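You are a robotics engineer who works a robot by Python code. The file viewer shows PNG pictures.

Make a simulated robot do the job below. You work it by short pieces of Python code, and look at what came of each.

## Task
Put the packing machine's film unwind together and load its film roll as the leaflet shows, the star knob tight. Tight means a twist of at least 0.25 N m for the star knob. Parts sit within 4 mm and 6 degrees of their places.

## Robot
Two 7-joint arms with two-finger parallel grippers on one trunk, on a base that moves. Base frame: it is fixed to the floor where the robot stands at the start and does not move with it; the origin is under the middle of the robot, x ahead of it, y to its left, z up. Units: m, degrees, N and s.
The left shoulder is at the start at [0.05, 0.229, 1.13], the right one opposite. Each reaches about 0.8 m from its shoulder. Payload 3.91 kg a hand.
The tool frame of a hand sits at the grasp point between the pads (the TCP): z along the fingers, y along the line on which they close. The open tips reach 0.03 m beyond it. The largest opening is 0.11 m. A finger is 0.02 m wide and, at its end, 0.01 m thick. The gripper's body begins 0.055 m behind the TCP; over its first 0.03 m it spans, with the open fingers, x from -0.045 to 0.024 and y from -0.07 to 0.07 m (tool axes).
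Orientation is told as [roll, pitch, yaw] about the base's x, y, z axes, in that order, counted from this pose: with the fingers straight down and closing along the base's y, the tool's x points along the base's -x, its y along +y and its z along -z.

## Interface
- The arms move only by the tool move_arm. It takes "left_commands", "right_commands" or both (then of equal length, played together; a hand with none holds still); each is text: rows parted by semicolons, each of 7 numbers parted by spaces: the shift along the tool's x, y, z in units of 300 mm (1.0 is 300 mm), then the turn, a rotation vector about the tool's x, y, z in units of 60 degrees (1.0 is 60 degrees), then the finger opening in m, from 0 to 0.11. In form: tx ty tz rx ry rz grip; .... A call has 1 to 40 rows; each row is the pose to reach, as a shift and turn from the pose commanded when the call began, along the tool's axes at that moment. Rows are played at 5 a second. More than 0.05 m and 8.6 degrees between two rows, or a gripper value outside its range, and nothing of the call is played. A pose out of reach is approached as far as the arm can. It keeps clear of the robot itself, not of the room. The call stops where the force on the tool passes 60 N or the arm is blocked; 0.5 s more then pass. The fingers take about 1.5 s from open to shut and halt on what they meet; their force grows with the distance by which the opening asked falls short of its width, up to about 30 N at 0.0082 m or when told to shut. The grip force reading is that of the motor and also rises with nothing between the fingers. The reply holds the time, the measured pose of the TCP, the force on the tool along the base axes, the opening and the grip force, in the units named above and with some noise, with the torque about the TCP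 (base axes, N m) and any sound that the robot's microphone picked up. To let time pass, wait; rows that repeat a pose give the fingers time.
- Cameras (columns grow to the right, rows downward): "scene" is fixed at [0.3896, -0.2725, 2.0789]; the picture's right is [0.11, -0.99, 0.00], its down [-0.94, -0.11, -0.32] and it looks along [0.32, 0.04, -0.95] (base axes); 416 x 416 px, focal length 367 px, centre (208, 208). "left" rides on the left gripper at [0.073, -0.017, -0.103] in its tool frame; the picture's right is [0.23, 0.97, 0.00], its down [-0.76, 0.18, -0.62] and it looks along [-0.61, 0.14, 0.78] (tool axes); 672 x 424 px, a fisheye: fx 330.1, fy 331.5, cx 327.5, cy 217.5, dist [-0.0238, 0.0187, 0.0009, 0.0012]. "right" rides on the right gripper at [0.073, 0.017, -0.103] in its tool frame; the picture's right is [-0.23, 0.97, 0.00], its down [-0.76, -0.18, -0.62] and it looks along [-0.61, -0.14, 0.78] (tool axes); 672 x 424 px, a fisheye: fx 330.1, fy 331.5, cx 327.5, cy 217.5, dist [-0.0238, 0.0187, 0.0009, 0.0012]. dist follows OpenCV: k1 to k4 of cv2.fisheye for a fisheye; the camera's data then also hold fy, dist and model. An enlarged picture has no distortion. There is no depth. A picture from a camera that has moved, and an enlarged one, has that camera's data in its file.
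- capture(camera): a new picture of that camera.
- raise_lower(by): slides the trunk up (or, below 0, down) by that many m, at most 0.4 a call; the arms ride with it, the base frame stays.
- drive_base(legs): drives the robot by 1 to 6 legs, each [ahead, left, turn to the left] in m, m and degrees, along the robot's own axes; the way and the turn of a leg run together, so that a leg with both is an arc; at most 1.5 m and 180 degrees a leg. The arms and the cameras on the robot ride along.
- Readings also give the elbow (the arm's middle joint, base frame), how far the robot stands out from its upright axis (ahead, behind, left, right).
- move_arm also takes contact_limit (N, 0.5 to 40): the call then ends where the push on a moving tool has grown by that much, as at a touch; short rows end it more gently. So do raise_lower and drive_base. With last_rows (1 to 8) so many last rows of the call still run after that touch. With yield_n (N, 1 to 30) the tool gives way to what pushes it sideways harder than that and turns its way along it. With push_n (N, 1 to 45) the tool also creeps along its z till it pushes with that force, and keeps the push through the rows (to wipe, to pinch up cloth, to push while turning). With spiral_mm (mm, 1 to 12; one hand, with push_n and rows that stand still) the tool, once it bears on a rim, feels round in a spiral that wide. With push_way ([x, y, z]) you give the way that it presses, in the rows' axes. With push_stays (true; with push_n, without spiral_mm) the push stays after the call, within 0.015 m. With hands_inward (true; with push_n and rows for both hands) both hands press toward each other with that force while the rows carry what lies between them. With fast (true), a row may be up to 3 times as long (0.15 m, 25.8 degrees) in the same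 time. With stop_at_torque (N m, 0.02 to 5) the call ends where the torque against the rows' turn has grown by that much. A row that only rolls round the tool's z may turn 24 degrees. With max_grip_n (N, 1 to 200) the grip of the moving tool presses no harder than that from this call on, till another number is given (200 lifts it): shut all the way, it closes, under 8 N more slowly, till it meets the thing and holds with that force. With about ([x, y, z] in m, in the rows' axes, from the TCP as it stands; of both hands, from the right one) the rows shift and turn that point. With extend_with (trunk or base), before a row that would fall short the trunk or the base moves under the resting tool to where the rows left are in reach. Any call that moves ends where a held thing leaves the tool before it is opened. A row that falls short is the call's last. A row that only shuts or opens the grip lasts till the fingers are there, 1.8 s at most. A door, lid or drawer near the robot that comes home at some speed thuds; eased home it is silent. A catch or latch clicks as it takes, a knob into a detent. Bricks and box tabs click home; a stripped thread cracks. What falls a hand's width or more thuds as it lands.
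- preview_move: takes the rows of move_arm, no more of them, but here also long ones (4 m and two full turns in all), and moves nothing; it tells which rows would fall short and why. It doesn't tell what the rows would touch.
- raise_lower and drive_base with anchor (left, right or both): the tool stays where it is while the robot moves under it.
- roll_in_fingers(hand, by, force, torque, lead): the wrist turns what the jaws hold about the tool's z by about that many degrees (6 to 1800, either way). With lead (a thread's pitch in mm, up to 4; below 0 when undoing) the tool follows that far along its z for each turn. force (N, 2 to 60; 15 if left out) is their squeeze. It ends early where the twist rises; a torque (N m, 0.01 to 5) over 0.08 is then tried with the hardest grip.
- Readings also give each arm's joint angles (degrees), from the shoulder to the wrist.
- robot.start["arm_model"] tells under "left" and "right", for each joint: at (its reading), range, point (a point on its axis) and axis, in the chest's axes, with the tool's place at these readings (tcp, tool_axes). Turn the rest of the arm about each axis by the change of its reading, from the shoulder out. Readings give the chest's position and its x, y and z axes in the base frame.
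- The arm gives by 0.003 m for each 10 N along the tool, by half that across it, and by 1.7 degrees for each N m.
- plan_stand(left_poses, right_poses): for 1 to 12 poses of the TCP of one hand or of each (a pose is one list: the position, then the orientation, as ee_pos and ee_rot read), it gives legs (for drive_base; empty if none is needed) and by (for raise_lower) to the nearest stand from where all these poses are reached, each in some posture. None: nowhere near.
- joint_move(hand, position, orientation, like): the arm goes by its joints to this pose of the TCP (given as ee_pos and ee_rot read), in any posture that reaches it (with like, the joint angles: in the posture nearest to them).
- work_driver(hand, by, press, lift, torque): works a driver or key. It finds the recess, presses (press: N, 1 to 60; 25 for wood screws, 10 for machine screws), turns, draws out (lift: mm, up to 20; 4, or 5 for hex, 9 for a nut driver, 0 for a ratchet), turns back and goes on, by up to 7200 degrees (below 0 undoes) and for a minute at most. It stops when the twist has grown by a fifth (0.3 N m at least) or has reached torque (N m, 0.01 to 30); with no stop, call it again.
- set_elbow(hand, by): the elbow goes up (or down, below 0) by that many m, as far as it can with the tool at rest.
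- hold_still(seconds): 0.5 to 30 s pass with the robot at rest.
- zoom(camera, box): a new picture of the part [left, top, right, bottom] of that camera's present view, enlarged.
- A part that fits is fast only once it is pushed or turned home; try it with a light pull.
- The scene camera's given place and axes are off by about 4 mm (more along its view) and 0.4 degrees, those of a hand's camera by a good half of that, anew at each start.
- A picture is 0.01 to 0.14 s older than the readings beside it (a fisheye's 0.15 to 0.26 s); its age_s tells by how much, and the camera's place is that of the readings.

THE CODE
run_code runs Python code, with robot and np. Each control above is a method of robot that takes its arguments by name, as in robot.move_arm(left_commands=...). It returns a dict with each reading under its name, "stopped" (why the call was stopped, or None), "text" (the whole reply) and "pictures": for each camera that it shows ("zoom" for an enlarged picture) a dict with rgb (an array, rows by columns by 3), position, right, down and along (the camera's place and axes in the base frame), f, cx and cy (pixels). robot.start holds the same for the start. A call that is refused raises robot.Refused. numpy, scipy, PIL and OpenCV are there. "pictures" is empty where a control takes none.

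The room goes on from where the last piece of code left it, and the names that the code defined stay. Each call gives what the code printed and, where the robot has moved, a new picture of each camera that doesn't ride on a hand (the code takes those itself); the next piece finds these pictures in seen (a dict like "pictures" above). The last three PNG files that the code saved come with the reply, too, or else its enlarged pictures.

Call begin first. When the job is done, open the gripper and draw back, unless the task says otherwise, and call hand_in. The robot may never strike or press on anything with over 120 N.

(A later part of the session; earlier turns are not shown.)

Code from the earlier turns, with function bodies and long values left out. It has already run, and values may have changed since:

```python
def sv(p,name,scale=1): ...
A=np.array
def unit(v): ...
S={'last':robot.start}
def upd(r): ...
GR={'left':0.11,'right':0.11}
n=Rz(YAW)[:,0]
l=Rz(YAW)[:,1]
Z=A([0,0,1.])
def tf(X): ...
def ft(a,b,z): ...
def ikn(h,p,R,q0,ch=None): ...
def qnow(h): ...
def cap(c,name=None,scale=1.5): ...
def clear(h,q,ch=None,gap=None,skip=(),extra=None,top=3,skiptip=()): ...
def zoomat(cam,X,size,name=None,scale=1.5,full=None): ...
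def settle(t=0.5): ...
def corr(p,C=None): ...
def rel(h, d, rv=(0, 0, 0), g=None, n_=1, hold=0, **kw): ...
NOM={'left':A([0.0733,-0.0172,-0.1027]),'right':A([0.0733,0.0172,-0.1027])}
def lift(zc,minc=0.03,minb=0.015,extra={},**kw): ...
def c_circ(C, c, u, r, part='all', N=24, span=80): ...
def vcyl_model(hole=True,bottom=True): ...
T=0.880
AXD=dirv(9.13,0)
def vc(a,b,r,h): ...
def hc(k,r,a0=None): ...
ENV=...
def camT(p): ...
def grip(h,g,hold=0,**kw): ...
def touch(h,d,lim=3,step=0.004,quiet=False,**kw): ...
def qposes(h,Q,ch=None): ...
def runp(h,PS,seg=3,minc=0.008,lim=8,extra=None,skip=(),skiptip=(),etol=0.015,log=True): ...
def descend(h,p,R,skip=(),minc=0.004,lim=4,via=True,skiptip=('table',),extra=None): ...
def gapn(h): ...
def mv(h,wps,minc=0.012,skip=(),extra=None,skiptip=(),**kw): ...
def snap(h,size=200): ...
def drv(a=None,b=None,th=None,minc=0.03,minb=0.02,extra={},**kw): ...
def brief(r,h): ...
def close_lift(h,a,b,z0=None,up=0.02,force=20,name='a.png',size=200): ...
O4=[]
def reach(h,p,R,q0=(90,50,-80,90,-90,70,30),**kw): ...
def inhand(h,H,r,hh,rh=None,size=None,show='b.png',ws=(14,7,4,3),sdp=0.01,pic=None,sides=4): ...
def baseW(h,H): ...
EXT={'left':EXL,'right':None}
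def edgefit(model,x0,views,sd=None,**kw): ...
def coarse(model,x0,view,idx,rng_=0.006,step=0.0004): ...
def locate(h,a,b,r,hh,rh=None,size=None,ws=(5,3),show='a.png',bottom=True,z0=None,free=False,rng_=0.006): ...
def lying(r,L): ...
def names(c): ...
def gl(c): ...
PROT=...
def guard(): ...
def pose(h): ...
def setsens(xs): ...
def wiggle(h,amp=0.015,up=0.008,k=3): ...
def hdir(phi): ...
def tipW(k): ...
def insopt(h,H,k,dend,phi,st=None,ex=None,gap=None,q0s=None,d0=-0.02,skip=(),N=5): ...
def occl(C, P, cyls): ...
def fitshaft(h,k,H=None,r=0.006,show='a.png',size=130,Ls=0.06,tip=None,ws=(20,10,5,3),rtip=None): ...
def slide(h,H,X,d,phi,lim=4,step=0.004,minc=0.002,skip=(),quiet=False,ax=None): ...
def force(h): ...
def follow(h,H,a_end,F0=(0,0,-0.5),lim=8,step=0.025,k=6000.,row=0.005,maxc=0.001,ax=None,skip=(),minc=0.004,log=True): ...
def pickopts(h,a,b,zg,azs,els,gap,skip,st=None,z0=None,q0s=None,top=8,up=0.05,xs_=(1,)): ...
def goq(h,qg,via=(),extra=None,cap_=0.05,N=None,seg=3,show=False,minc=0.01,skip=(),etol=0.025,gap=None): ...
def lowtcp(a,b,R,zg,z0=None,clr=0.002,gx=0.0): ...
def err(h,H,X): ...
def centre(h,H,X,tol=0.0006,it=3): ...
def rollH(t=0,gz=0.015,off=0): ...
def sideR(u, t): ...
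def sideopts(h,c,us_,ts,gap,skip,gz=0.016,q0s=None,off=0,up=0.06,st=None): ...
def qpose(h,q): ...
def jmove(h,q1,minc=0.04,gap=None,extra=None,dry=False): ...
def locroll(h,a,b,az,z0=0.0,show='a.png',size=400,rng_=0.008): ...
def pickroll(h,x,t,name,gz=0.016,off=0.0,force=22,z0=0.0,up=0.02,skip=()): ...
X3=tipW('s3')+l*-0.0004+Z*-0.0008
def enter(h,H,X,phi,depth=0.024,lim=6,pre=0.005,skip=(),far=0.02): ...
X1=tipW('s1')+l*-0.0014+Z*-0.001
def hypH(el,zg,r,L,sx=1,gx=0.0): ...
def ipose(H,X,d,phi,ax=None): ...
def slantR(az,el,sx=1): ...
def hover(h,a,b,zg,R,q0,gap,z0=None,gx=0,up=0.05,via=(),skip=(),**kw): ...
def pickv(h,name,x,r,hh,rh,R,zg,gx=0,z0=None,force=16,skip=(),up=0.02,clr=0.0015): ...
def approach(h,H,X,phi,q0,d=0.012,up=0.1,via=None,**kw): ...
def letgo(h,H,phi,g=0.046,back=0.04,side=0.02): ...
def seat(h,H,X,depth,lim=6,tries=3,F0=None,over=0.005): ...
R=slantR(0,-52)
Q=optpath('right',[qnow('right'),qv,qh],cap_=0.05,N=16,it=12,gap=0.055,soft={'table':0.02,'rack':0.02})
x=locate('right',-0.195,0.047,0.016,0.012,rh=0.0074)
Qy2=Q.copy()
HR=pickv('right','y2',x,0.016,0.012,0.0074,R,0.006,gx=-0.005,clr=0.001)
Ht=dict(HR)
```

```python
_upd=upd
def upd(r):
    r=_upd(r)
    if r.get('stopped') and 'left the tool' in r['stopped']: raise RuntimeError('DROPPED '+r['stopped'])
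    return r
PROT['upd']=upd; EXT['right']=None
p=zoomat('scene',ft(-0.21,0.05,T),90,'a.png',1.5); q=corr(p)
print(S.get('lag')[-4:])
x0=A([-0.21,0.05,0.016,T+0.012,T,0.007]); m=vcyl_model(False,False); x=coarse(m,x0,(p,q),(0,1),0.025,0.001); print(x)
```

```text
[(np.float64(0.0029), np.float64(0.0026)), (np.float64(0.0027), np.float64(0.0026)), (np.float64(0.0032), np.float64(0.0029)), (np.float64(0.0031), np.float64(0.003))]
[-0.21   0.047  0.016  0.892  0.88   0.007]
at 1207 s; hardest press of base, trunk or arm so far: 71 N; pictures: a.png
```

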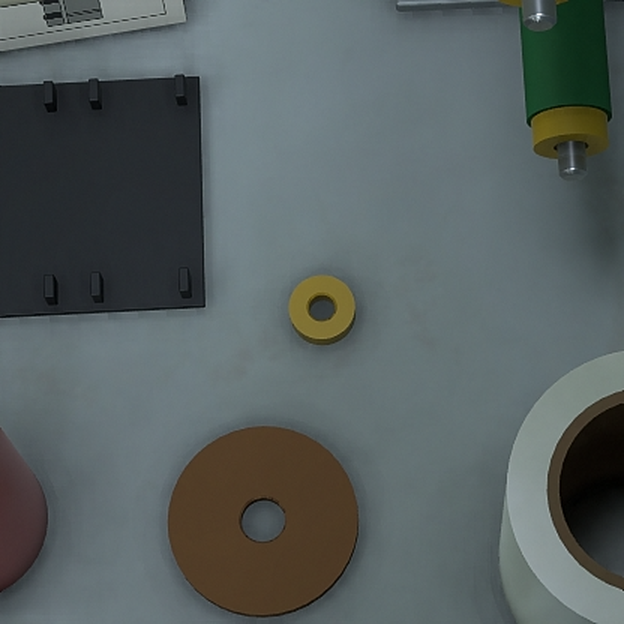

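```python
LOG=[]
def upd(r):
    r=_upd(r); hd=[x for x in r['text'].split('\n') if x.startswith('heard')]
    LOG.append((r.get('clock'),r['left_finger_gap'],r['right_finger_gap'],hd,(r.get('stopped') or '')[:60]))
    if hd: print('  !!',r.get('clock'),hd)
    if r.get('stopped') and 'left the tool' in r['stopped']: raise RuntimeError('DROPPED '+r['stopped'])
    return r
PROT['upd']=upd
ENV['y2']=vc(-0.21,0.047,0.016,0.012)
touch('right',-AXD*0.03+hdir(-48)*0.02,lim=4,step=0.008); GR['right']=0.046
R=slantR(0,-58)
hover('right',-0.21,0.047,T+0.006,R,[88,11,-118,90,44,-62,-80],0.046,gx=-0.004,skip=('y2',),via=[Qy2[i] for i in (4,7,10,12,13,14)],minc=0.018,N=20,etol=0.015)
x=locate('right',-0.21,0.047,0.016,0.012,rh=0.0074)
```

```text
[1208.9] r [-0.2801 -0.2188  1.0322] F[-0.8 -1.1 -0.2] M[0.   0.   0.01] gap0.0001 gf2.4 q[-12  79  -9 124  44 -15  82] zc1.238 
  grasp [  88.   13. -117.   92.   50.  -62.  -82.] True 30 (0.025, 'rack', 'tip')
  path 20 worst 0.029 roll body 19
[1223.4] r [-0.2211  0.0472  0.9607] F[-0.2  0.  -0.6] M[-0.   -0.03  0.02] gap0.0461 gf0.0 q[  93   16 -114   97   55  -66  -85] zc1.234 
  edges 66 of 74 inl 64 med 0.35
  located [-0.2089  0.0496  0.016   0.892   0.88    0.0073]
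at 1224 s; hardest press of base, trunk or arm so far: 71 N; pictures: scene, a.png
```

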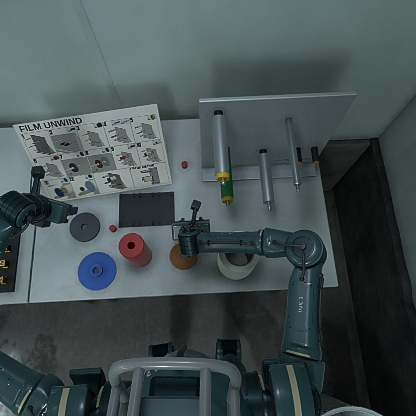

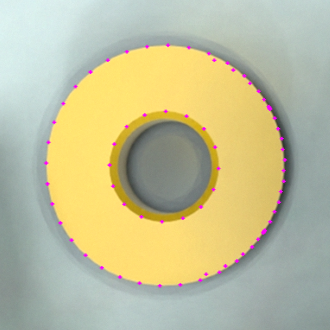

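```python
def pickv(h,name,x,r,hh,rh,R,zg,gx=0,z0=None,force_=8,skip=(),up=0.015,clr=0.0025,feel=True):
    z0=T if z0 is None else z0
    p,gz=lowtcp(x[0],x[1],R,z0+zg,z0=z0,gx=gx,clr=clr); descend(h,p,R,skip=(name,)+tuple(skip),minc=0.003)
    settle(); e=p-pose(h)[0]; e[2]=0
    if np.linalg.norm(e)>0.001: rel(h,e)
    if feel:
        rr=touch(h,-Z*0.006,lim=2.5,step=0.001); settle(1); Fz=force(h)[2]; rel(h,Z*(0.0004+max(0,Fz)/3500)); settle(); brief(S['last'],h)
    H=close_lift(h,x[0],x[1],z0=z0,up=up,force=force_); del ENV[name]
    inhand(h,H,r,hh,rh=rh,sdp=0.02); H.update(L=hh,r=r); EXT[h]=([H['base']-H['ax']*hh/2],float(np.hypot(r,hh/2))); print('  top at',H['base']-H['ax']*hh); return H
HR=pickv('right','y2',x,0.016,0.012,0.0074,R,0.006,gx=-0.004)
wiggle('right',amp=-0.008,up=0.01,k=2)
for by in (0.02,-0.02): r=upd(robot.set_elbow(hand='right',by=by)); brief(r,'right')
settle(4); Ht=dict(HR); inhand('right',Ht,0.016,0.012,rh=0.0074,sdp=0.02,show=None);
```

```text
[1226.8] r [-0.2199  0.0485  0.9127] F[ 0.3 -0.5  0.4] M[ 0.01 -0.02  0.01] gap0.0461 gf0.0 q[  87   14 -116   92   50  -63  -82] zc1.233 
     clear [(0.0227, 'rack', 'tip'), (0.028, 'roll', 'fore')]
[1229.3] r [-0.223   0.0495  0.9111] F[0.4 0.4 0.4] M[-0.02  0.02 -0.01] gap0.0461 gf0.0 q[  87   14 -116   93   49  -63  -81] zc1.233 STOP stopped in row 6 (right hand): the force on the tool changed by as much as was asked; the commanded 
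[1231.1] r [-0.2229  0.0494  0.9111] F[ 0.3  0.1 -0.2] M[-0.01 -0.02  0.  ] gap0.0461 gf0.0 q[  87   14 -116   93   49  -63  -81] zc1.233 
[1232.9] r [-0.223   0.0494  0.9111] F[ 0.3  1.2 -0.4] M[0.01 0.02 0.03] gap0.0293 gf7.8 q[  87   14 -116   93   49  -63  -81] zc1.233 
[1235.5] r [-0.2228  0.0501  0.9277] F[ 0.1 -0.1  0.2] M[-0.02 -0.01  0.03] gap0.0293 gf8.3 q[  89   14 -115   94   51  -64  -82] zc1.233 
  gap 0.0293 -> 0.0293 loc [-0.0048 -0.0002  0.0337]
  edges 63 of 76 inl 62 med 0.2
  in hand: base [-0.0051  0.0003  0.0338] was [-0.0048 -0.0002  0.0337] tilt [-0.9   0.08]
  top at [0.0014 0.0002 0.0238]
[1237.7] r [-0.221   0.0502  0.9265] F[ 0.9 -0.9  0. ] M[ 0.01 -0.03  0.  ] gap0.0293 gf8.5 q[  88   14 -115   94   51  -64  -82] zc1.233 
[1239.6] r [-0.2209  0.0502  0.9264] F[-0.2  0.2 -0.2] M[-0.01 -0.02 -0.04] gap0.0293 gf8.0 q[  92   12 -120   93   53  -60  -79] zc1.239 
[1240.5] r [-0.2207  0.0499  0.9267] F[-0.6 -0.3  0.5] M[ 0.02 -0.   -0.05] gap0.0293 gf8.0 q[  86   14 -114   93   49  -64  -83] zc1.243 
  edges 60 of 76 inl 59 med 0.2
  in hand: base [-0.0051  0.0003  0.0338] was [-0.0048 -0.0002  0.0337] tilt [-0.86  0.2 ]
at 1244 s; hardest press of base, trunk or arm so far: 71 N; pictures: scene, a.png, b.png
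```

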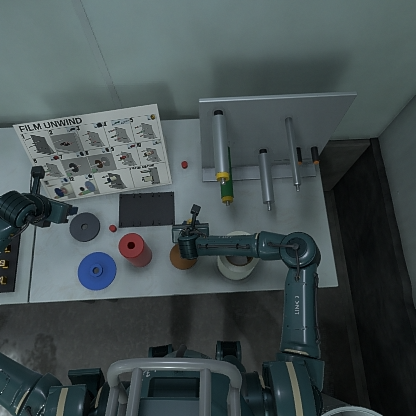

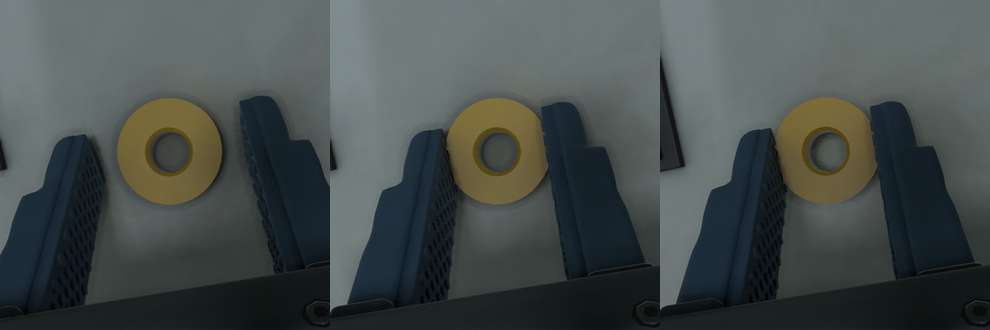

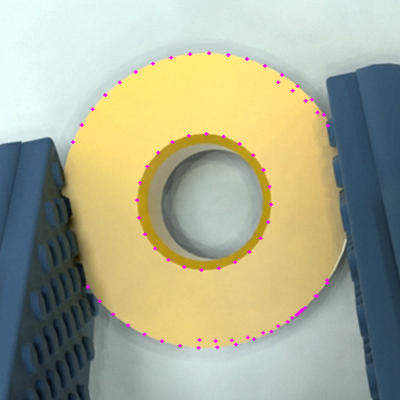

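```python
z_=pose('right')[0][2]; rel('right',-Z*(z_-0.9135),n_=4); r=touch('right',-Z*0.004,lim=2.5,step=0.001)
grip('right',0.04,hold=1); settle(); c_=tf(baseW('right',HR)); print(c_)
rel('right',Z*0.002); rel('right',n*0.0042); rel('right',-Z*0.001); settle(); brief(S['last'],'right')
HR=close_lift('right',c_[0],c_[1],up=0.015,force=10)
inhand('right',HR,0.016,0.012,rh=0.0074,sdp=0.02); HR.update(L=0.012,r=0.016); EXT['right']=([HR['base']-HR['ax']*0.006],0.017); print('top',HR['base']-HR['ax']*0.012)
```

```text
[1247.1] r [-0.2217  0.0504  0.91  ] F[ 0.2 -1.1  1.3] M[ 0.02 -0.    0.01] gap0.0293 gf8.5 q[  85   14 -115   91   47  -63  -82] zc1.243 STOP stopped in row 4 (right hand): the force on the tool changed by as much as was asked; the commanded 
[1247.8] r [-0.2217  0.0503  0.91  ] F[ 0.8 -0.2 -0.1] M[-0.   -0.02  0.01] gap0.0405 gf0.0 q[  85   14 -115   91   47  -63  -82] zc1.243 
[-0.2079  0.0501  0.8787]
[1250.2] r [-0.2182  0.0498  0.9127] F[-0.2 -0.2 -0.1] M[ 0.01 -0.   -0.01] gap0.0405 gf0.0 q[  85   14 -115   91   48  -63  -83] zc1.243 
[1251.8] r [-0.2182  0.0497  0.9127] F[ 0.  -0.6 -0.8] M[ 0.01 -0.   -0.01] gap0.0294 gf8.6 q[  85   14 -115   91   48  -63  -83] zc1.243 
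[1254.4] r [-0.2187  0.0499  0.9265] F[-0.1 -0.8 -0.7] M[-0.01  0.03  0.01] gap0.0294 gf8.5 q[  86   14 -114   92   49  -64  -84] zc1.243 
  gap 0.0294 -> 0.0294 loc [-0.0088 -0.0003  0.0331]
  edges 53 of 77 inl 51 med 0.25
  in hand: base [-0.0082  0.0006  0.033 ] was [-0.0088 -0.0003  0.0331] tilt [ 0.19 -1.69]
top [-0.0018  0.0003  0.0228]
at 1254 s; hardest press of base, trunk or arm so far: 71 N; pictures: scene, a.png, b.png
```

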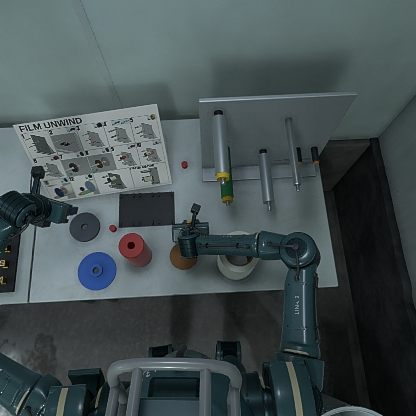

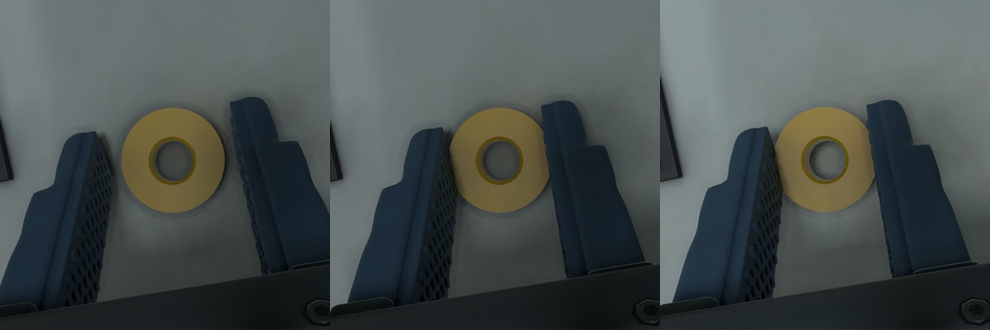

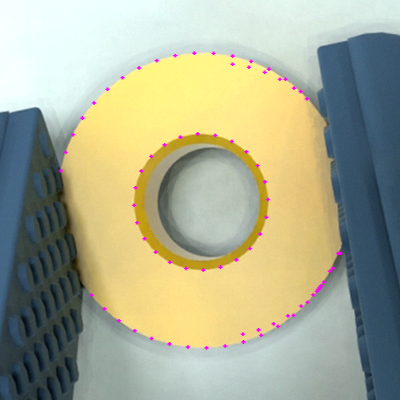

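```python
top_=HR['base']-HR['ax']*0.012; HR['ax']=unit(HR['ax']*A([1,0,1])); HR['base']=top_+HR['ax']*0.012
for phi in (-50,-65,-80): print(phi,insopt('right',HR,'s3',0.0245,phi,skip=('rC',),N=3,d0=-0.04,q0s=[[30,60,-30,115,50,-50,60]]))
p_,R_=pose('right'); mv('right',(p_+Z*0.04,R_),quiet=True,step=0.01)
approach('right',HR,X3,-52,[15,70,-28,120,40,-25,80],up=0,via=[Qy2[i] for i in (14,13,12,10,7,4)],minc=0.014,N=20,etol=0.015)
Ht=dict(HR); inhand('right',Ht,0.016,0.012,rh=0.0074,sdp=0.02,show=None); print(err('right',HR,X3),gapn('right')); sv(snap('right',130),'c.png',0.7)
```

```text
-50 (0.053, (0.0136, 'roll', 'cam'), (0.0672, 's3', 'body'), 19, array([-12,  63,  -8, 125,  32, -21,  81]), array([ 11,  61, -25, 113,  41, -21,  73]))
-65 (0.064, (0.018, 'roll', 'cam'), (0.0672, 's3', 'body'), 24, array([-15,  63,  -8, 120,  46,  -8,  77]), array([ 10,  63, -29, 109,  54,  -7,  74]))
-80 (0.07, (0.0228, 'roll', 'cam'), (0.0672, 's3', 'body'), 28, array([-10,  70, -21, 116,  66,  12,  72]), array([ 17,  66, -42, 104,  57,  10,  85]))
  path 20 worst 0.028 s3 held 19
[1270.5] r [-0.2761 -0.2183  1.0272] F[-0.1  0.   0.9] M[ 0.01 -0.01 -0.01] gap0.0294 gf9.0 q[-14  68  -6 123  36 -16  82] zc1.248 
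  edges 58 of 77 inl 57 med 0.15
  in hand: base [-0.0083  0.0004  0.0328] was [-0.0088 -0.0003  0.0331] tilt [-0.61 -0.1 ]
[-13.3   0.5  -1.4] 0.0294
at 1273 s; hardest press of base, trunk or arm so far: 71 N; pictures: scene, c.png
```

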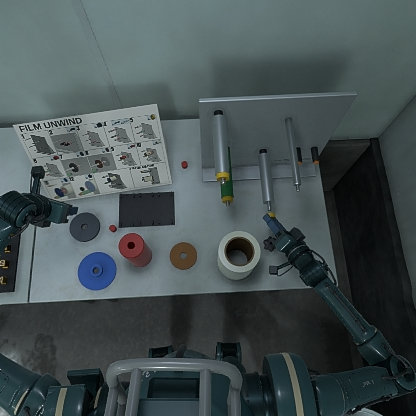

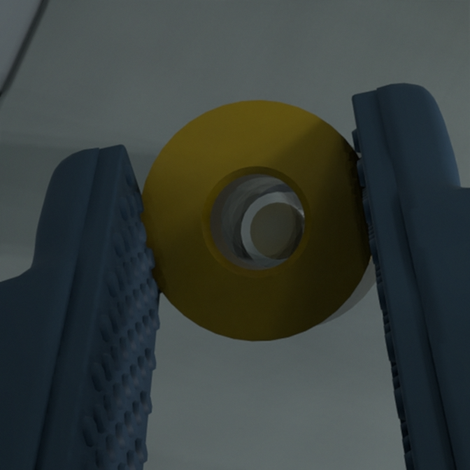

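```python
r=seat('right',HR,X3,0.0245)
if abs(err('right',HR,X3)[0]-24)<2:
    letgo('right',HR,-52,back=0.045); ENV['cC']=hc('s3',0.016,-0.1955); settle(); zoomat('right',X3+AXD*0.01,130,'a.png',0.7)
print(list(ENV)); print(O4[3] if 'O4' in globals() else None)
```

```text
centred [-14.   -1.6   0.6]
[1281.5] r [-0.2167 -0.2027  1.0165] F[-3.4  0.4  3.5] M[-0.01 -0.04  0.01] gap0.0294 gf8.5 q[ 10  61 -26 111  42 -18  74] zc1.248 STOP stopped in row 22 (right hand): the force on the tool changed by as much as was asked; the commanded
    [23.3 -1.   0.8]
[1282.7] r [-0.2167 -0.2014  1.0154] F[ 0.3 -1.4 -0.1] M[ 0.01 -0.01  0.  ] gap0.0463 gf0.0 q[ 10  61 -25 112  42 -19  74] zc1.248 
[1285.5] r [-0.2615 -0.2179  1.0276] F[-0.8  0.2 -0.3] M[ 0.05 -0.03 -0.03] gap0.0463 gf0.0 q[ -7  67 -12 120  39 -16  80] zc1.248 
['table', 'wall', 'rwall', 'plate', 'foot', 'gusL', 'gusR', 'leaf', 'prop', 's1', 's2', 's3', 'main', 'core', 'roll', 'knob', 'rack', 'cap2', 'cap3', 'cap1', 'dark', 'blue', 'brown', 'sensA', 'self', 'sensB', 'spA', 'spB', 'spC', 'rC', 'rB', 'rA', 'cB', 'cA', 'cC']
{'st': array([ -0.64 ,   0.011, -77.996,   1.19 ]), 'q': array([  40.6,   81.7, -139.6,   17.6,  -43.7,   66.7,  101.8]), 'p': array([0.1807, 0.2325, 0.9076]), 'R': array([[ 0.0152,  0.9997,  0.0172],
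       [ 0.6627, -0.0229,  0.7486],
       [ 0.7488, -0.    , -0.6628]]), 'g': array([-0.0007, -0.    ,  0.0227]), 'cl': [(0.0032, 'prop', 'body'), (0.009, 'wall', 'body'), (0.016, 'prop', 'fore'), (0.0177, 'plate', 'fore'), (0.019, 'leaf', 'fore')], 'body': (0.033, 'top'), 'z': array([ 0.02,  0.75, -0.66]), 'x': array([0.02, 0.66, 0.75]), 'cost': 0.0188}
at 1286 s; hardest press of base, trunk or arm so far: 71 N; pictures: scene, a.png
```

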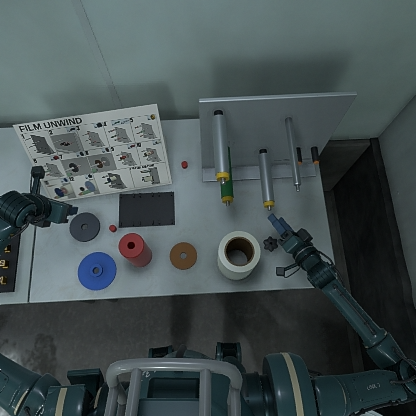

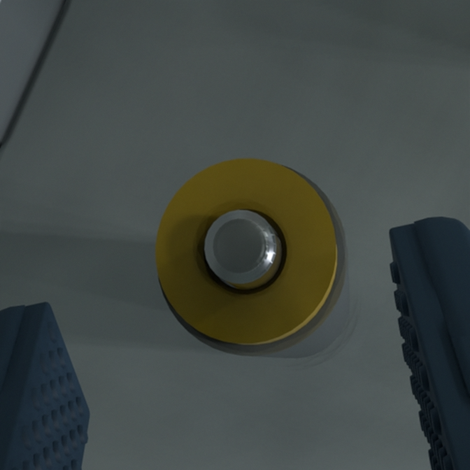

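```python
p_,R_=pose('right'); mv('right',(p_-l*0.11+Z*0.07+n*0.01,R_),quiet=True)
lift(1.22)
o=pickopts('left',-0.208,0.312,T+0.009,range(-180,180,30),(-76,),0.038,('cap1',),top=5,q0s=[[85,40,-100,85,-80,70,-20]])
Hh=hypH(-76,0.009,0.011,0.018,1,-0.002)
for k,rk in (('s1','cA'),('s2','cB')):
  for phi in (0,25,50): print('L',k,phi,insopt('left',Hh,k,0.0125,phi,gap=0.022,skip=(rk,),N=3,d0=-0.04,q0s=[[120,15,-105,118,-141,80,-62]]))
```

```text
stand [-0.7405  0.0702  0.671   1.2225] None sweep ((0.0845, 'main', 'tip', 'right'), (0.1782, 'drum', 'foot'))
   (0.039, -60, -76, 1, (0.0143, 'rack', 'tip'), 46, array([  82,   47, -101,   84,  -88,   60,  -25]))
   (0.034, -30, -76, 1, (0.0092, 'rack', 'tip'), 41, array([  85,   47, -106,   90,  -97,   57,   15]))
   (0.028, -90, -76, 1, (0.0026, 'rack', 'tip'), 43, array([ 81,  44, -98,  76, -80,  67, -62]))
   (0.025, 90, -76, 1, (-0.0002, 'rack', 'tip'), 29, array([  86,   31, -107,   77,  -99,   81,  138]))
   (0.023, 0, -76, 1, (-0.0024, 'rack', 'tip'), 38, array([  87,   45, -109,   93, -105,   61,   53]))
L s1 0 (0.045, (0.0136, 'rA', 'tip'), (0.0756, 's1', 'body'), 14, array([ 113,   -6,  -95,  102, -142,  101,  -76]), array([ 112,   -5,  -97,   93, -144,   92,  -80]))
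L s1 25 (0.054, (0.0136, 'rA', 'tip'), (0.0756, 's1', 'body'), 20, array([ 117,   -3,  -99,  106, -141,   93,  -47]), array([ 115,   -2, -101,   98, -144,   85,  -51]))
L s1 50 (0.053, (0.0136, 'rA', 'tip'), (0.0756, 's1', 'body'), 20, array([ 127,   -3, -108,  110, -141,   84,  -12]), array([ 124,   -2, -111,  102, -144,   76,  -15]))
L s2 0 (-0.02, (-0.0398, 'roll', 'cam'), (0.0756, 's2', 'body'), 7, array([  98,  -16, -115,   95, -153,   99,  -59]), array([  98,  -15, -116,   87, -154,   90,  -62]))
L s2 25 (-0.006, (-0.0274, 'roll', 'cam'), (0.0756, 's2', 'body'), 8, array([ 103,  -15, -119,  100, -154,   93,  -29]), array([ 102,  -14, -120,   92, -156,   84,  -32]))
L s2 50 (0.01, (-0.0084, 'roll', 'cam'), (0.0756, 's2', 'body'), 5, array([ 109,  -18, -126,  102, -156,   89,    4]), array([ 108,  -16, -128,   94, -158,   80,    2]))
at 1290 s; hardest press of base, trunk or arm so far: 71 N; pictures: scene
```

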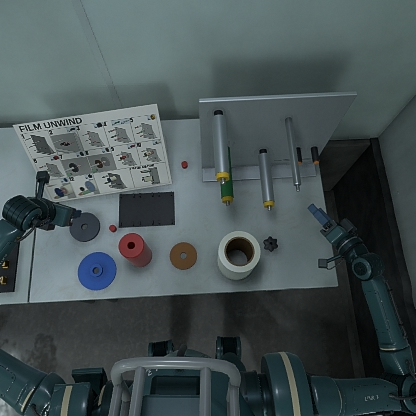

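```python
R=slantR(-55,-70); hover('left',-0.208,0.312,T+0.009,R,[82,47,-101,84,-88,60,-25],0.038,gx=-0.003,skip=('cap1',),gap=0.046) if 0 else None
GR['left']=0.038; p,gz=lowtcp(-0.208,0.312,R,T+0.009,gx=-0.003)
q,ok,mg,cl=reach('left',p,R,[82,47,-101,84,-88,60,-25],gap=0.038,skip=('cap1',),skiptip=('table',)); print(q.round(),ok,mg,cl)
goq('left',ikn('left',p+Z*0.05,R,q)[0])
x=locate('left',-0.208,0.312,0.011,0.018); sv(S['pic'],'b.png',0.7)
```

```text
[  80.   50. -100.   87.  -88.   54.  -21.] True 47 (0.0138, 'rack', 'tip')
  path 6 worst 0.037 cap1 tip 5
[1293.0] l [-0.2097  0.3169  0.9633] F[ 0.5 -0.6 -0.5] M[0. 0. 0.] gap0.0376 gf0.1 q[ 84  52 -94  90 -87  61 -20] zc1.219 
  edges 45 of 58 inl 30 med 0.51
  located [-0.2055  0.3135  0.011   0.898   0.88    0.005 ]
at 1294 s; hardest press of base, trunk or arm so far: 71 N; pictures: scene, a.png, b.png
```

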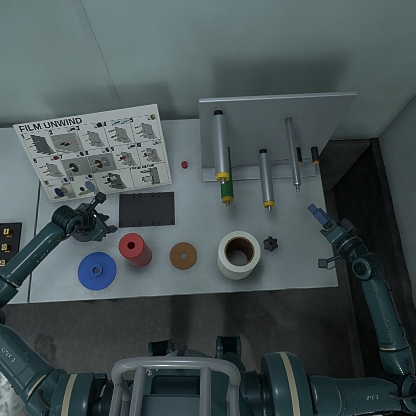

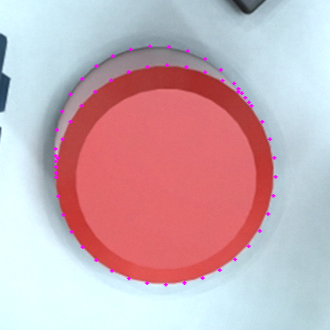

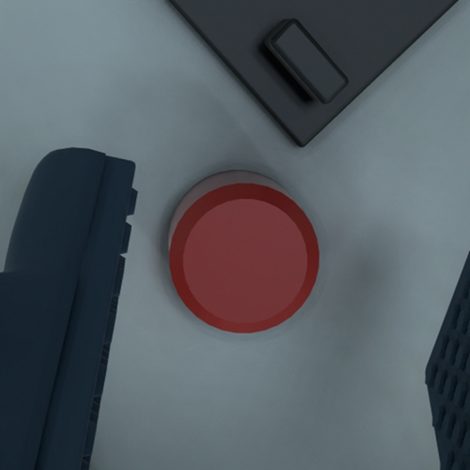

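```python
x=locate('left',x[0],x[1],0.011,0.016,show=None)
HL=pickv('left','cap1',x,0.011,0.016,None,R,0.009,gx=-0.003,force_=9,clr=0.0018,feel=False,up=0.012)
wiggle('left',amp=-0.008,up=0.008,k=3); settle(3); Ht=dict(HL); inhand('left',Ht,0.011,0.016,sdp=0.02,show=None);
```

```text
edges 48 of 58 inl 44 med 0.2
  located [-0.2058  0.3137  0.011   0.896   0.88    0.005 ]
[1298.1] l [-0.2105  0.3169  0.9121] F[ 1.  -0.4 -0.6] M[ 0.02 -0.   -0.01] gap0.0376 gf0.2 q[ 78  51 -96  87 -90  56 -21] zc1.219 
     clear [(0.0149, 'rack', 'tip'), (0.0195, 'dark', 'tip')]
[1301.8] l [-0.2081  0.3187  0.9127] F[0.3 0.7 0.3] M[-0.04 -0.    0.04] gap0.0216 gf7.9 q[ 78  50 -96  86 -89  56 -22] zc1.219 
[1305.2] l [-0.2075  0.32    0.9245] F[-0.3 -0.1 -0.1] M[ 0.02 -0.01  0.  ] gap0.0216 gf8.0 q[ 79  51 -95  87 -89  57 -21] zc1.219 
  gap 0.0216 -> 0.0216 loc [-0.0062  0.001   0.0325]
  edges 43 of 53 inl 43 med 0.19
  in hand: base [-0.0049 -0.0002  0.0309] was [-0.0062  0.001   0.0325] tilt [0.83 1.01]
  top at [0.0004 0.0001 0.0158]
[1307.9] l [-0.2092  0.3194  0.9267] F[-0.  -0.1 -0.2] M[0.02 0.04 0.03] gap0.0216 gf8.5 q[ 79  51 -94  87 -89  58 -21] zc1.219 
  edges 46 of 53 inl 45 med 0.27
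  in hand: base [-0.005  -0.0002  0.031 ] was [-0.0062  0.001   0.0325] tilt [0.81 1.04]
at 1313 s; hardest press of base, trunk or arm so far: 71 N; pictures: scene, a.png, b.png
```

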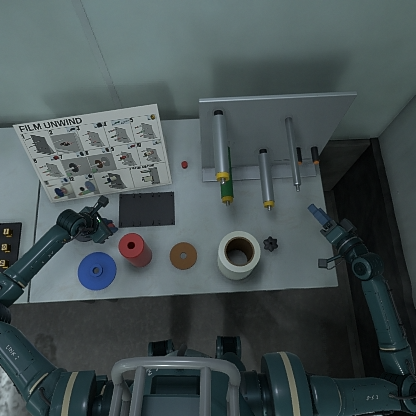

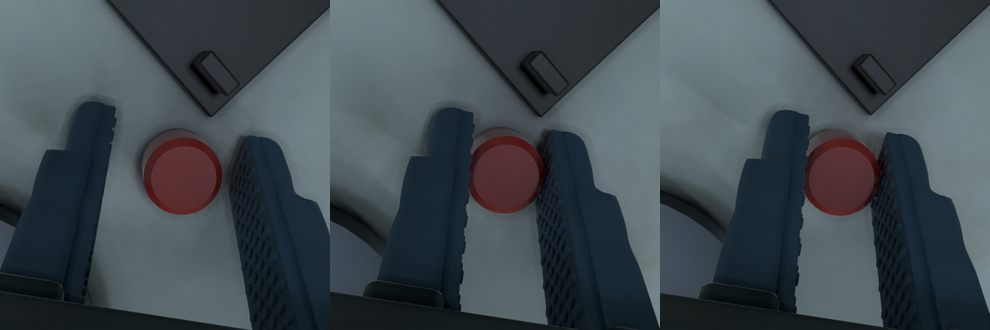

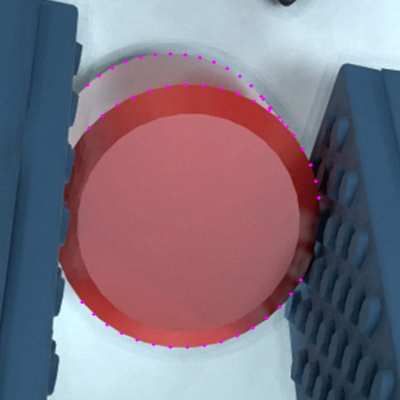

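```python
HL['ax']=-HL['R'].T@Z; HL['ax']=unit(HL['ax']*A([1,0,1])); HL['base']=A([0.0004,0.0001,0.0158])+unit(A([0.0004,0.0001,0.0158])-NOM['left'])*0.0012+HL['ax']*0.016; HL['L']=0.018; print(HL['base'],HL['ax'])
o=insopt('left',HL,'s1',0.0125,25,skip=('cA',),N=3,d0=-0.04,q0s=[[120,0,-105,108,-141,88,-50]]); print(o)
p_,R_=pose('left'); mv('left',(p_+Z*0.06+n*0.02,R_),quiet=True,step=0.012)
approach('left',HL,X1+hdir(25)*0.018,25,o[4],d=0.015,up=0.1,minc=0.014)
Ht=dict(HL); inhand('left',Ht,0.011,0.016,sdp=0.02,show=None); print(gapn('left')); sv(snap('left',150),'c.png',0.7)
```

```text
[-0.0057  0.0002  0.0318] [-0.3453  0.      0.9385]
(0.056, (0.0125, 'rA', 'tip'), (0.0743, 's1', 'body'), 22, array([ 120,   -1,  -98,  105, -134,   86,  -50]), array([ 118,    0, -100,   97, -137,   79,  -54]))
  path 6 worst 0.033 cA tip 5
[1321.6] l [-0.2799 -0.025   1.2791] F[ 0.3 -0.6  0.4] M[ 0.02 -0.03  0.03] gap0.0216 gf8.8 q[ 128    3  -98  106 -128   82  -50] zc1.215 
  edges 48 of 53 inl 47 med 0.19
  in hand: base [-0.0049 -0.0001  0.031 ] was [-0.0062  0.001   0.0325] tilt [0.89 0.83]
0.0216
at 1324 s; hardest press of base, trunk or arm so far: 71 N; pictures: scene, c.png
```

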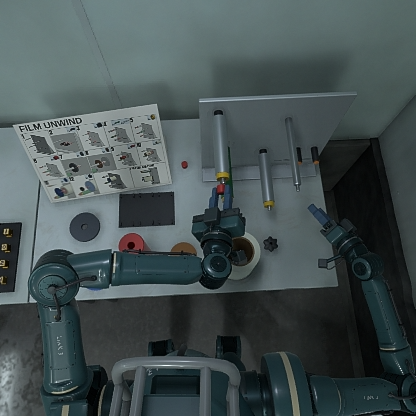

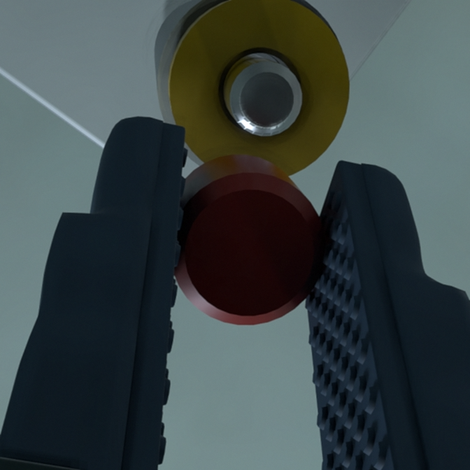

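```python
def fittip(h,X0,show='a.png'):
    settle(); p=zoomat(h,X0,112); q=camT(p)
    def m(x,q,i):
        t=X0+l*x[0]+Z*x[1]; return [c_circ(q['position'],t,AXD,0.0044,'all',24),c_circ(q['position'],t+AXD*0.0016,AXD,0.006,'far',14,80)]
    x=coarse(m,np.zeros(2),(p,q),(0,1),0.0035,0.0002); x=edgefit(m,x,[(p,q)],sd=[.003,.003],ws=(5,3),show=show,w_=300,gain=2,minedge=0.04)
    print('  tip off (b,z) mm',(x*1000).round(2)); return X0+l*x[0]+Z*x[1]
Xc=fittip('left',X1)
mv('left',ipose(HL,Xc,0.008,25),quiet=True,minc=0.005,step=0.006,contact_limit=4)
r=seat('left',HL,Xc,0.0125,lim=5); sv(snap('left',150),'c.png',0.7)
```

```text
edges 32 of 38 inl 32 med 0.55
  tip off (b,z) mm [ 0.48 -0.43]
   centred [-8.5 -0.3  0.9]
[1332.7] l [-0.2285 -0.0415  1.2436] F[-3.1  0.8 -0.6] M[ 0.02 -0.   -0.02] gap0.0216 gf8.1 q[ 122   -1 -104   97 -133   76  -51] zc1.215 STOP stopped in row 13 (left hand): the force on the tool changed by as much as was asked; the commanded 
    [11.  -0.6 -1.4]
at 1333 s; hardest press of base, trunk or arm so far: 71 N; pictures: scene, a.png, c.png
```

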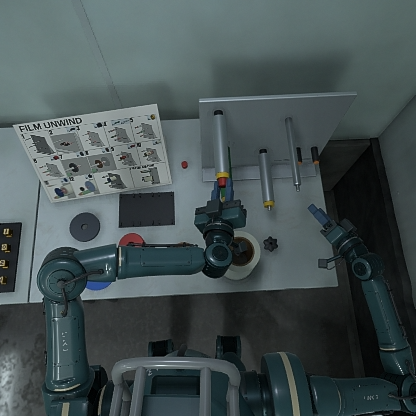

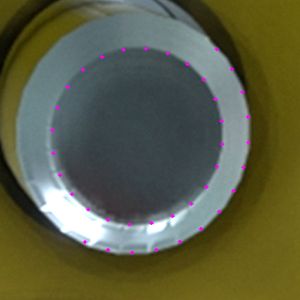

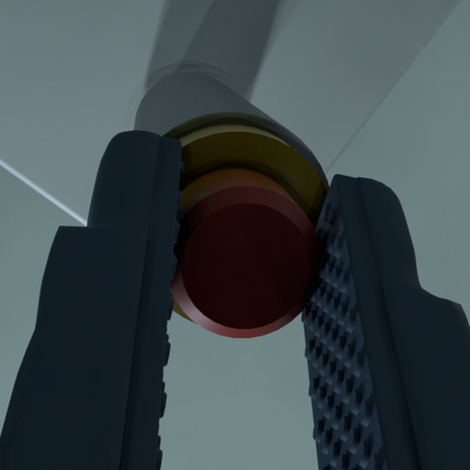

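```python
grip('left',0.0,max_grip_n=20)
r=touch('left',AXD*0.01,lim=12,step=0.001); print(err('left',HL,Xc))
Ht=dict(HL); inhand('left',Ht,0.011,0.016,sdp=0.02,show=None); sv(snap('left',150),'c.png',0.7); zoomat('scene',Xc,60,'a.png',1)
```

```text
[1333.4] l [-0.2286 -0.0413  1.2437] F[-2.4 -0.3 -0.6] M[ 0.02  0.04 -0.02] gap0.0212 gf16.7 q[ 122   -1 -104   97 -133   76  -51] zc1.215 
  !! 1335.5 ['heard: snap']
[1335.5] l [-0.2289 -0.0416  1.2437] F[-4.9  0.6  0.6] M[-0.03 -0.01  0.03] gap0.0212 gf17.7 q[ 122   -1 -104   97 -133   76  -51] zc1.217 STOP stopped in row 8 (left hand): the force on the tool changed by as much as was asked; the commanded p heard: snap
[10.7 -0.7 -1.4]
  edges 49 of 53 inl 49 med 0.23
  in hand: base [-0.0049 -0.0002  0.0308] was [-0.0062  0.001   0.0325] tilt [0.42 0.96]
at 1335 s; hardest press of base, trunk or arm so far: 71 N; pictures: scene, c.png, a.png
```

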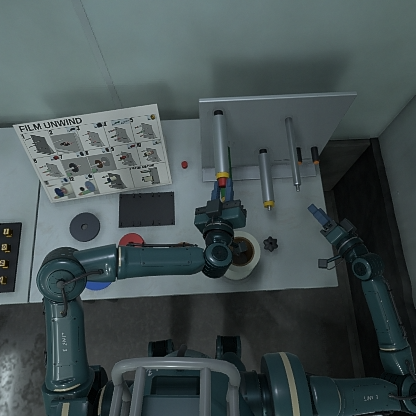

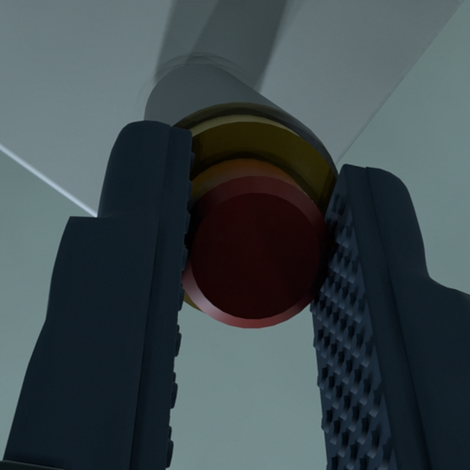

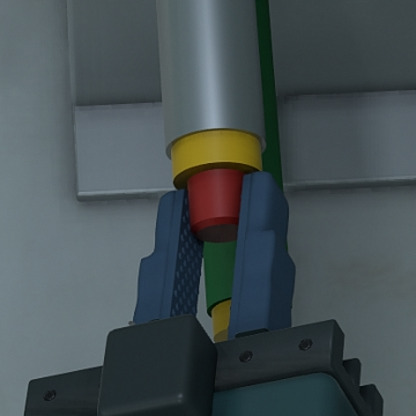

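```python
def pulltest(h,H,X,F=4):
    f0=force(h)@AXD; r=touch(h,-AXD*0.008,lim=F-min(f0,0)+2,step=0.001,quiet=True); settle(1); print('   pull',round(force(h)@AXD,1),'N',err(h,H,X))
    f=force(h)@AXD
    if f>1: rel(h,AXD*min(f/2000,0.003))
pulltest('left',HL,Xc)
letgo('left',HL,25,g=0.038,back=0.05); ENV['kA']=hc('s1',0.011,-0.215)
zoomat('scene',Xc,60,'a.png',1)
for st in (None,(-0.68,0.03,0,1.2)):
    print(st); pickopts('left',0.013,0.067,T+0.009,(-20,-10,0,10),(-35,-42,-50),0.036,('cap2',),st=st,top=4)
```

```text
!! 1337.7 ['heard: pop']
   pull 0.2 N [ 4.4 -0.2  0.7]
[1339.5] l [-0.2351 -0.0409  1.2458] F[0.  0.1 0. ] M[-0.   -0.01 -0.01] gap0.038 gf0.0 q[ 122   -1 -103   98 -133   76  -51] zc1.216 
[1342.0] l [-0.2859 -0.0322  1.2627] F[-0.6 -0.1 -0.4] M[-0.01 -0.01 -0.01] gap0.038 gf0.0 q[ 126    1  -99  107 -129   83  -48] zc1.216 
None
   (0.022, 0, -35, 1, (0.0141, 'prop', 'finger'), 8, array([  75,  -15, -125,   19, -126,   31,   77]))
   (0.02, -10, -35, 1, (0.0054, 'core', 'fore'), 15, array([  78,   -8, -126,   30,   52,  -23, -104]))
   (0.02, 0, -35, 1, (0.014, 'prop', 'finger'), 6, array([  77,  -17, -138,   20,   65,  -29, -100]))
   (0.019, -10, -35, 1, (0.0031, 'core', 'fore'), 15, array([  78,   -8, -122,   30,   50,  -24, -105]))
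(-0.68, 0.03, 0, 1.2)
   (0.044, 10, -35, 1, (0.0186, 'rack', 'body'), 26, array([  82,    3, -115,   61,   32,  -59,  -79]))
   (0.044, 10, -42, 1, (0.0189, 'core', 'elbow'), 27, array([  77,    4, -102,   57,   35,  -60,  -93]))
   (0.039, 10, -35, 1, (0.0186, 'rack', 'body'), 21, array([  85,    1, -122,   61, -143,   56,  106]))
   (0.038, 0, -50, 1, (0.0145, 'prop', 'finger'), 24, array([  90,    3, -123,   57, -115,   43,   77]))
at 1342 s; hardest press of base, trunk or arm so far: 71 N; pictures: scene, a.png
```

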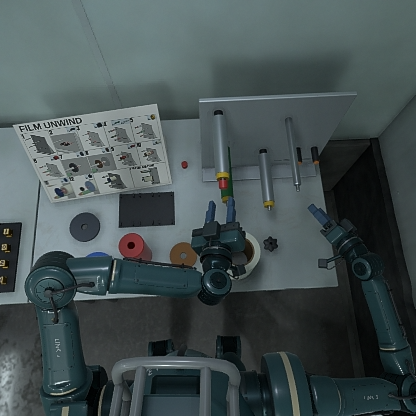

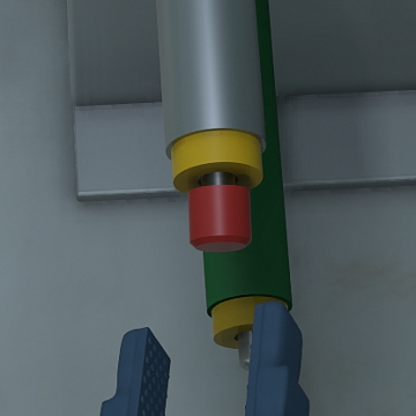

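```python
del ENV['kA']
Xs=Xc+l*-0.0004+Z*-0.0006
mv('left',[ipose(HL,Xs,0.02,25),ipose(HL,Xs,-0.0035,25)],quiet=True,minc=0.004,step=0.004,contact_limit=3); centre('left',HL,Xs)
sv(snap('left',150),'b.png',0.6)
grip('left',0.0,hold=1,max_grip_n=8); grip('left',0.0,max_grip_n=18)
r=touch('left',AXD*0.018,lim=14,step=0.001); print(err('left',HL,Xc))
zoomat('scene',Xc,60,'a.png',1)
```

```text
centred [5.1 1.3 1.3]
[1350.2] l [-0.2345 -0.0402  1.2456] F[-0.  -0.2  0.8] M[-0.01  0.02 -0.01] gap0.022 gf5.0 q[ 122   -1 -103   98 -133   77  -51] zc1.216 
[1350.7] l [-0.2346 -0.0402  1.2457] F[-0.7  0.3  0.8] M[-0.01  0.02  0.01] gap0.0211 gf16.3 q[ 122   -1 -103   98 -133   77  -51] zc1.216 
  !! 1354.1 ['heard: snap']
[1354.1] l [-0.2306 -0.0413  1.2458] F[-4.4  1.7  0.6] M[-0.03  0.04  0.03] gap0.0206 gf17.8 q[ 122   -1 -103   98 -133   76  -52] zc1.215 STOP stopped in row 14 (left hand): the force on the tool changed by as much as was asked; the commanded  heard: snap
[ 8.9 -0.4  0.9]
at 1354 s; hardest press of base, trunk or arm so far: 71 N; pictures: scene, b.png, a.png
```

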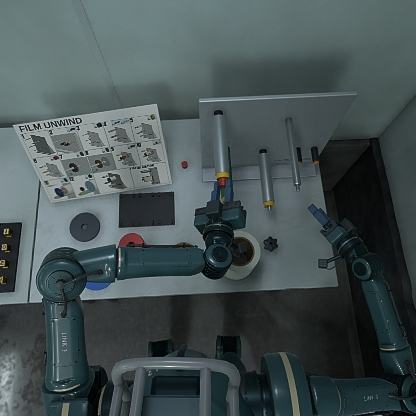

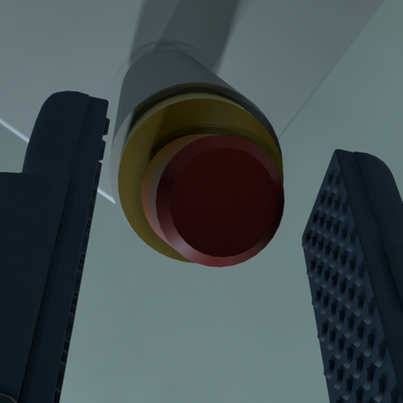

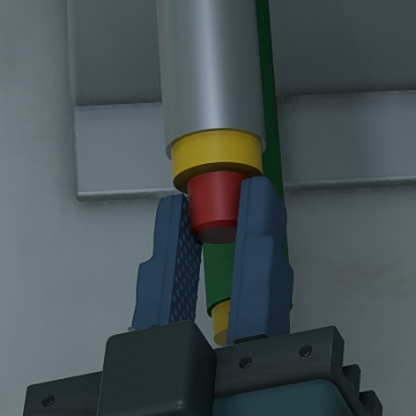

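```python
def letgo(h,H,phi,g=0.046,back=0.04,side=0.02):
    grip(h,g,hold=1); EXT[h]=None; touch(h,-AXD*back+hdir(phi)*side,lim=4,step=0.006,quiet=True)
letgo('left',HL,25,g=0.038,back=0.05); ENV['kA']=hc('s1',0.011,-0.215)
zoomat('scene',Xc,60,'a.png',1)
Hh=hypH(-42,0.009,0.011,0.018,1,-0.0048)
for st in [(-0.68,0.03,0,1.2),(-0.68,-0.02,0,1.2)]:
    pickopts('left',0.013,0.067,T+0.009,(5,12),(-42,-48),0.036,('cap2',),st=st,top=2,q0s=[[77,4,-102,57,-145,60,87],[77,4,-102,57,35,-60,-93]])
    for phi in (10,25): print('  L s2',phi,insopt('left',Hh,'s2',0.0125,phi,st,gap=0.022,skip=('cB','rB'),N=3,d0=-0.04))
```

```text
[1355.7] l [-0.2306 -0.0412  1.2459] F[ 0.1 -0.3 -0.2] M[-0.02  0.01  0.04] gap0.0376 gf0.0 q[ 122   -1 -103   98 -133   76  -52] zc1.217 
   (0.045, 12, -42, 1, (0.0203, 'prop', 'finger'), 25, array([  81,    2, -109,   56,   40,  -59,  -89]))
   (0.044, 12, -42, 1, (0.0203, 'prop', 'finger'), 24, array([  81,    2, -109,   56, -140,   59,   91]))
  L s2 10 (0.061, (0.0226, 'roll', 'tip'), (0.0742, 's2', 'body'), 19, array([ 128,   -4, -113,  113, -108,   65,  -52]), array([ 125,   -2, -116,  104, -108,   61,  -61]))
  L s2 25 (0.069, (0.022, 'roll', 'tip'), (0.0742, 's2', 'body'), 24, array([ 116,    6, -108,  120, -125,   67,  -42]), array([ 115,    8, -110,  111, -125,   60,  -50]))
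   (0.045, 12, -42, 1, (0.0203, 'prop', 'finger'), 35, array([  78,   12, -102,   64,   34,  -60,  -92]))
   (0.043, 5, -42, 1, (0.0175, 'prop', 'finger'), 38, array([  79,   15, -103,   67,   34,  -55,  -96]))
  L s2 10 (0.058, (0.0226, 'roll', 'tip'), (0.0742, 's2', 'body'), 17, array([  91,   12,  -86,  121, -130,   98,  -71]), array([  91,   14,  -86,  113, -130,   91,  -79]))
  L s2 25 (0.057, (0.022, 'roll', 'tip'), (0.0742, 's2', 'body'), 16, array([ 85,  19, -83, 128,  42, -89, 115]), array([ 85,  21, -83, 118,  43, -82, 107]))
at 1358 s; hardest press of base, trunk or arm so far: 71 N; pictures: scene, a.png
```

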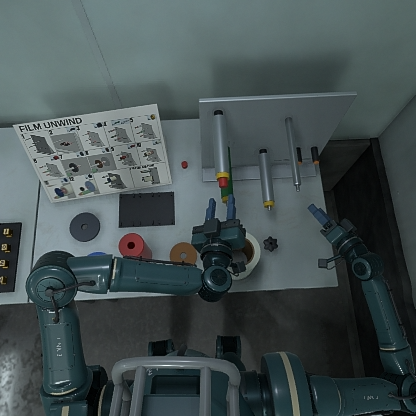

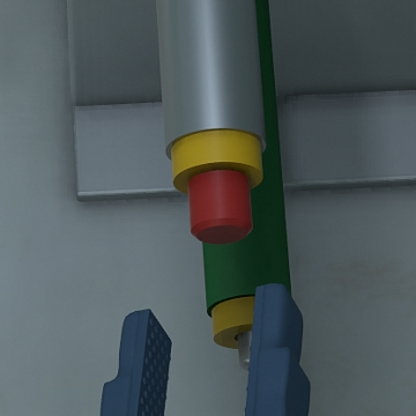

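```python
q,ok,mg,cl=reach('left',ft(-0.23,0.17,1.13),slantR(8,-48),[105,20,-110,100,-125,70,70],gap=0.038); print(q.round(),ok,mg,cl)
p_,R_=pose('left'); mv('left',(p_-n*0.01+l*0.06+Z*0.01,R_),quiet=True)
goq('left',q,minc=0.02)
drv(a=-0.68,b=0.025); lift(1.2)
R=slantR(11,-43); GR['left']=0.036
hover('left',0.013,0.067,T+0.009,R,[81,2,-109,56,-140,59,91],0.036,gx=-0.0048,skip=('cap2',),up=0.04,minc=0.012,etol=0.015,N=10)
x=locate('left',0.013,0.067,0.011,0.016); cap('left','b.png',1.0)
```

```text
[ 110.   30. -102.  112. -117.   82.   93.] True 32 (0.0742, 'core', 'tip')
  path 11 worst 0.057 kA tip 1
[1369.6] l [-0.2303  0.1725  1.1311] F[0.4 0.4 0.1] M[-0.02 -0.01  0.  ] gap0.0376 gf0.0 q[ 108   31 -100  112 -118   83   92] zc1.216 
stand [-0.6793  0.0254  0.7238  1.2165] None sweep ((0.0743, 'core', 'tip', 'left'), (0.1534, 'roll', 'chest')) []
stand [-0.6789  0.0257  0.7294  1.2007] None sweep ((0.0939, 'cA', 'body', 'left'), (0.1446, 'roll', 'chest'))
  grasp [  81.    1. -108.   53. -138.   57.   88.] True 24 (0.0134, 'plate', 'body')
  path 10 worst 0.013 plate body 9
[1377.3] l [-0.0028  0.065   0.9499] F[ 0.6 -0.5 -0.9] M[ 0.01 -0.    0.03] gap0.0357 gf0.1 q[  85    3 -107   58 -135   60   86] zc1.205 
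  edges 36 of 58 inl 22 med 0.59
  located [0.0138 0.0661 0.011  0.896  0.88   0.005 ]
at 1378 s; hardest press of base, trunk or arm so far: 71 N; pictures: scene, a.png, b.png
```

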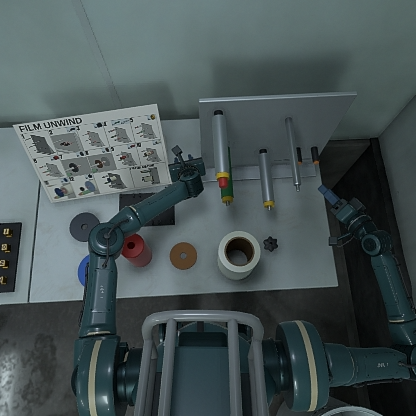

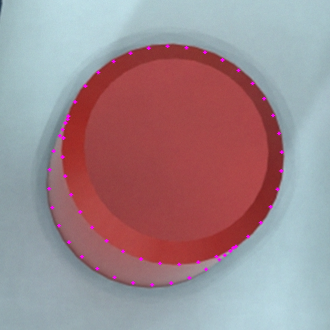

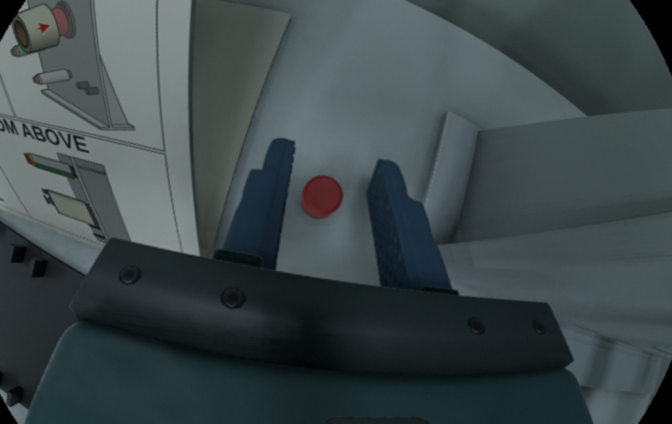

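```python
HL=pickv('left','cap2',x,0.011,0.016,None,R,0.009,gx=-0.0048,force_=9,clr=0.0015,feel=False,up=0.012)
wiggle('left',amp=-0.004,up=0.008,k=3); settle(3); Ht=dict(HL); inhand('left',Ht,0.011,0.016,sdp=0.02,show=None);
```

```text
[1380.2] l [0.     0.0631 0.9083] F[-0.7  0.   0.9] M[ 0.03 -0.01  0.02] gap0.0357 gf0.0 q[  80    1 -108   52 -138   56   87] zc1.204 
     clear [(0.012, 'plate', 'body'), (0.0199, 'prop', 'finger')]
[1382.2] l [0.0003 0.0632 0.908 ] F[1.1 0.3 0.2] M[ 0.03 -0.    0.02] gap0.0212 gf8.5 q[  80    1 -108   52 -138   56   88] zc1.204 
[1384.7] l [0.0004 0.063  0.9196] F[ 0.   0.  -0.7] M[-0.01  0.01 -0.04] gap0.0212 gf8.3 q[  81    1 -108   53 -137   57   87] zc1.204 
  gap 0.0212 -> 0.0212 loc [-0.0112 -0.0002  0.0292]
  edges 32 of 51 inl 29 med 0.34
  in hand: base [-0.0135  0.0007  0.0339] was [-0.0112 -0.0002  0.0292] tilt [-1.79  1.88]
  top at [-0.0014  0.001   0.0234]
[1387.5] l [-0.0004  0.0635  0.9206] F[0.  0.1 0. ] M[-0.01  0.01  0.02] gap0.0212 gf8.9 q[  81    2 -108   54 -138   57   87] zc1.204 
  edges 37 of 51 inl 32 med 0.48
  in hand: base [-0.0133  0.0006  0.0336] was [-0.0112 -0.0002  0.0292] tilt [-1.75  1.66]
at 1391 s; hardest press of base, trunk or arm so far: 71 N; pictures: scene, a.png, b.png
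```

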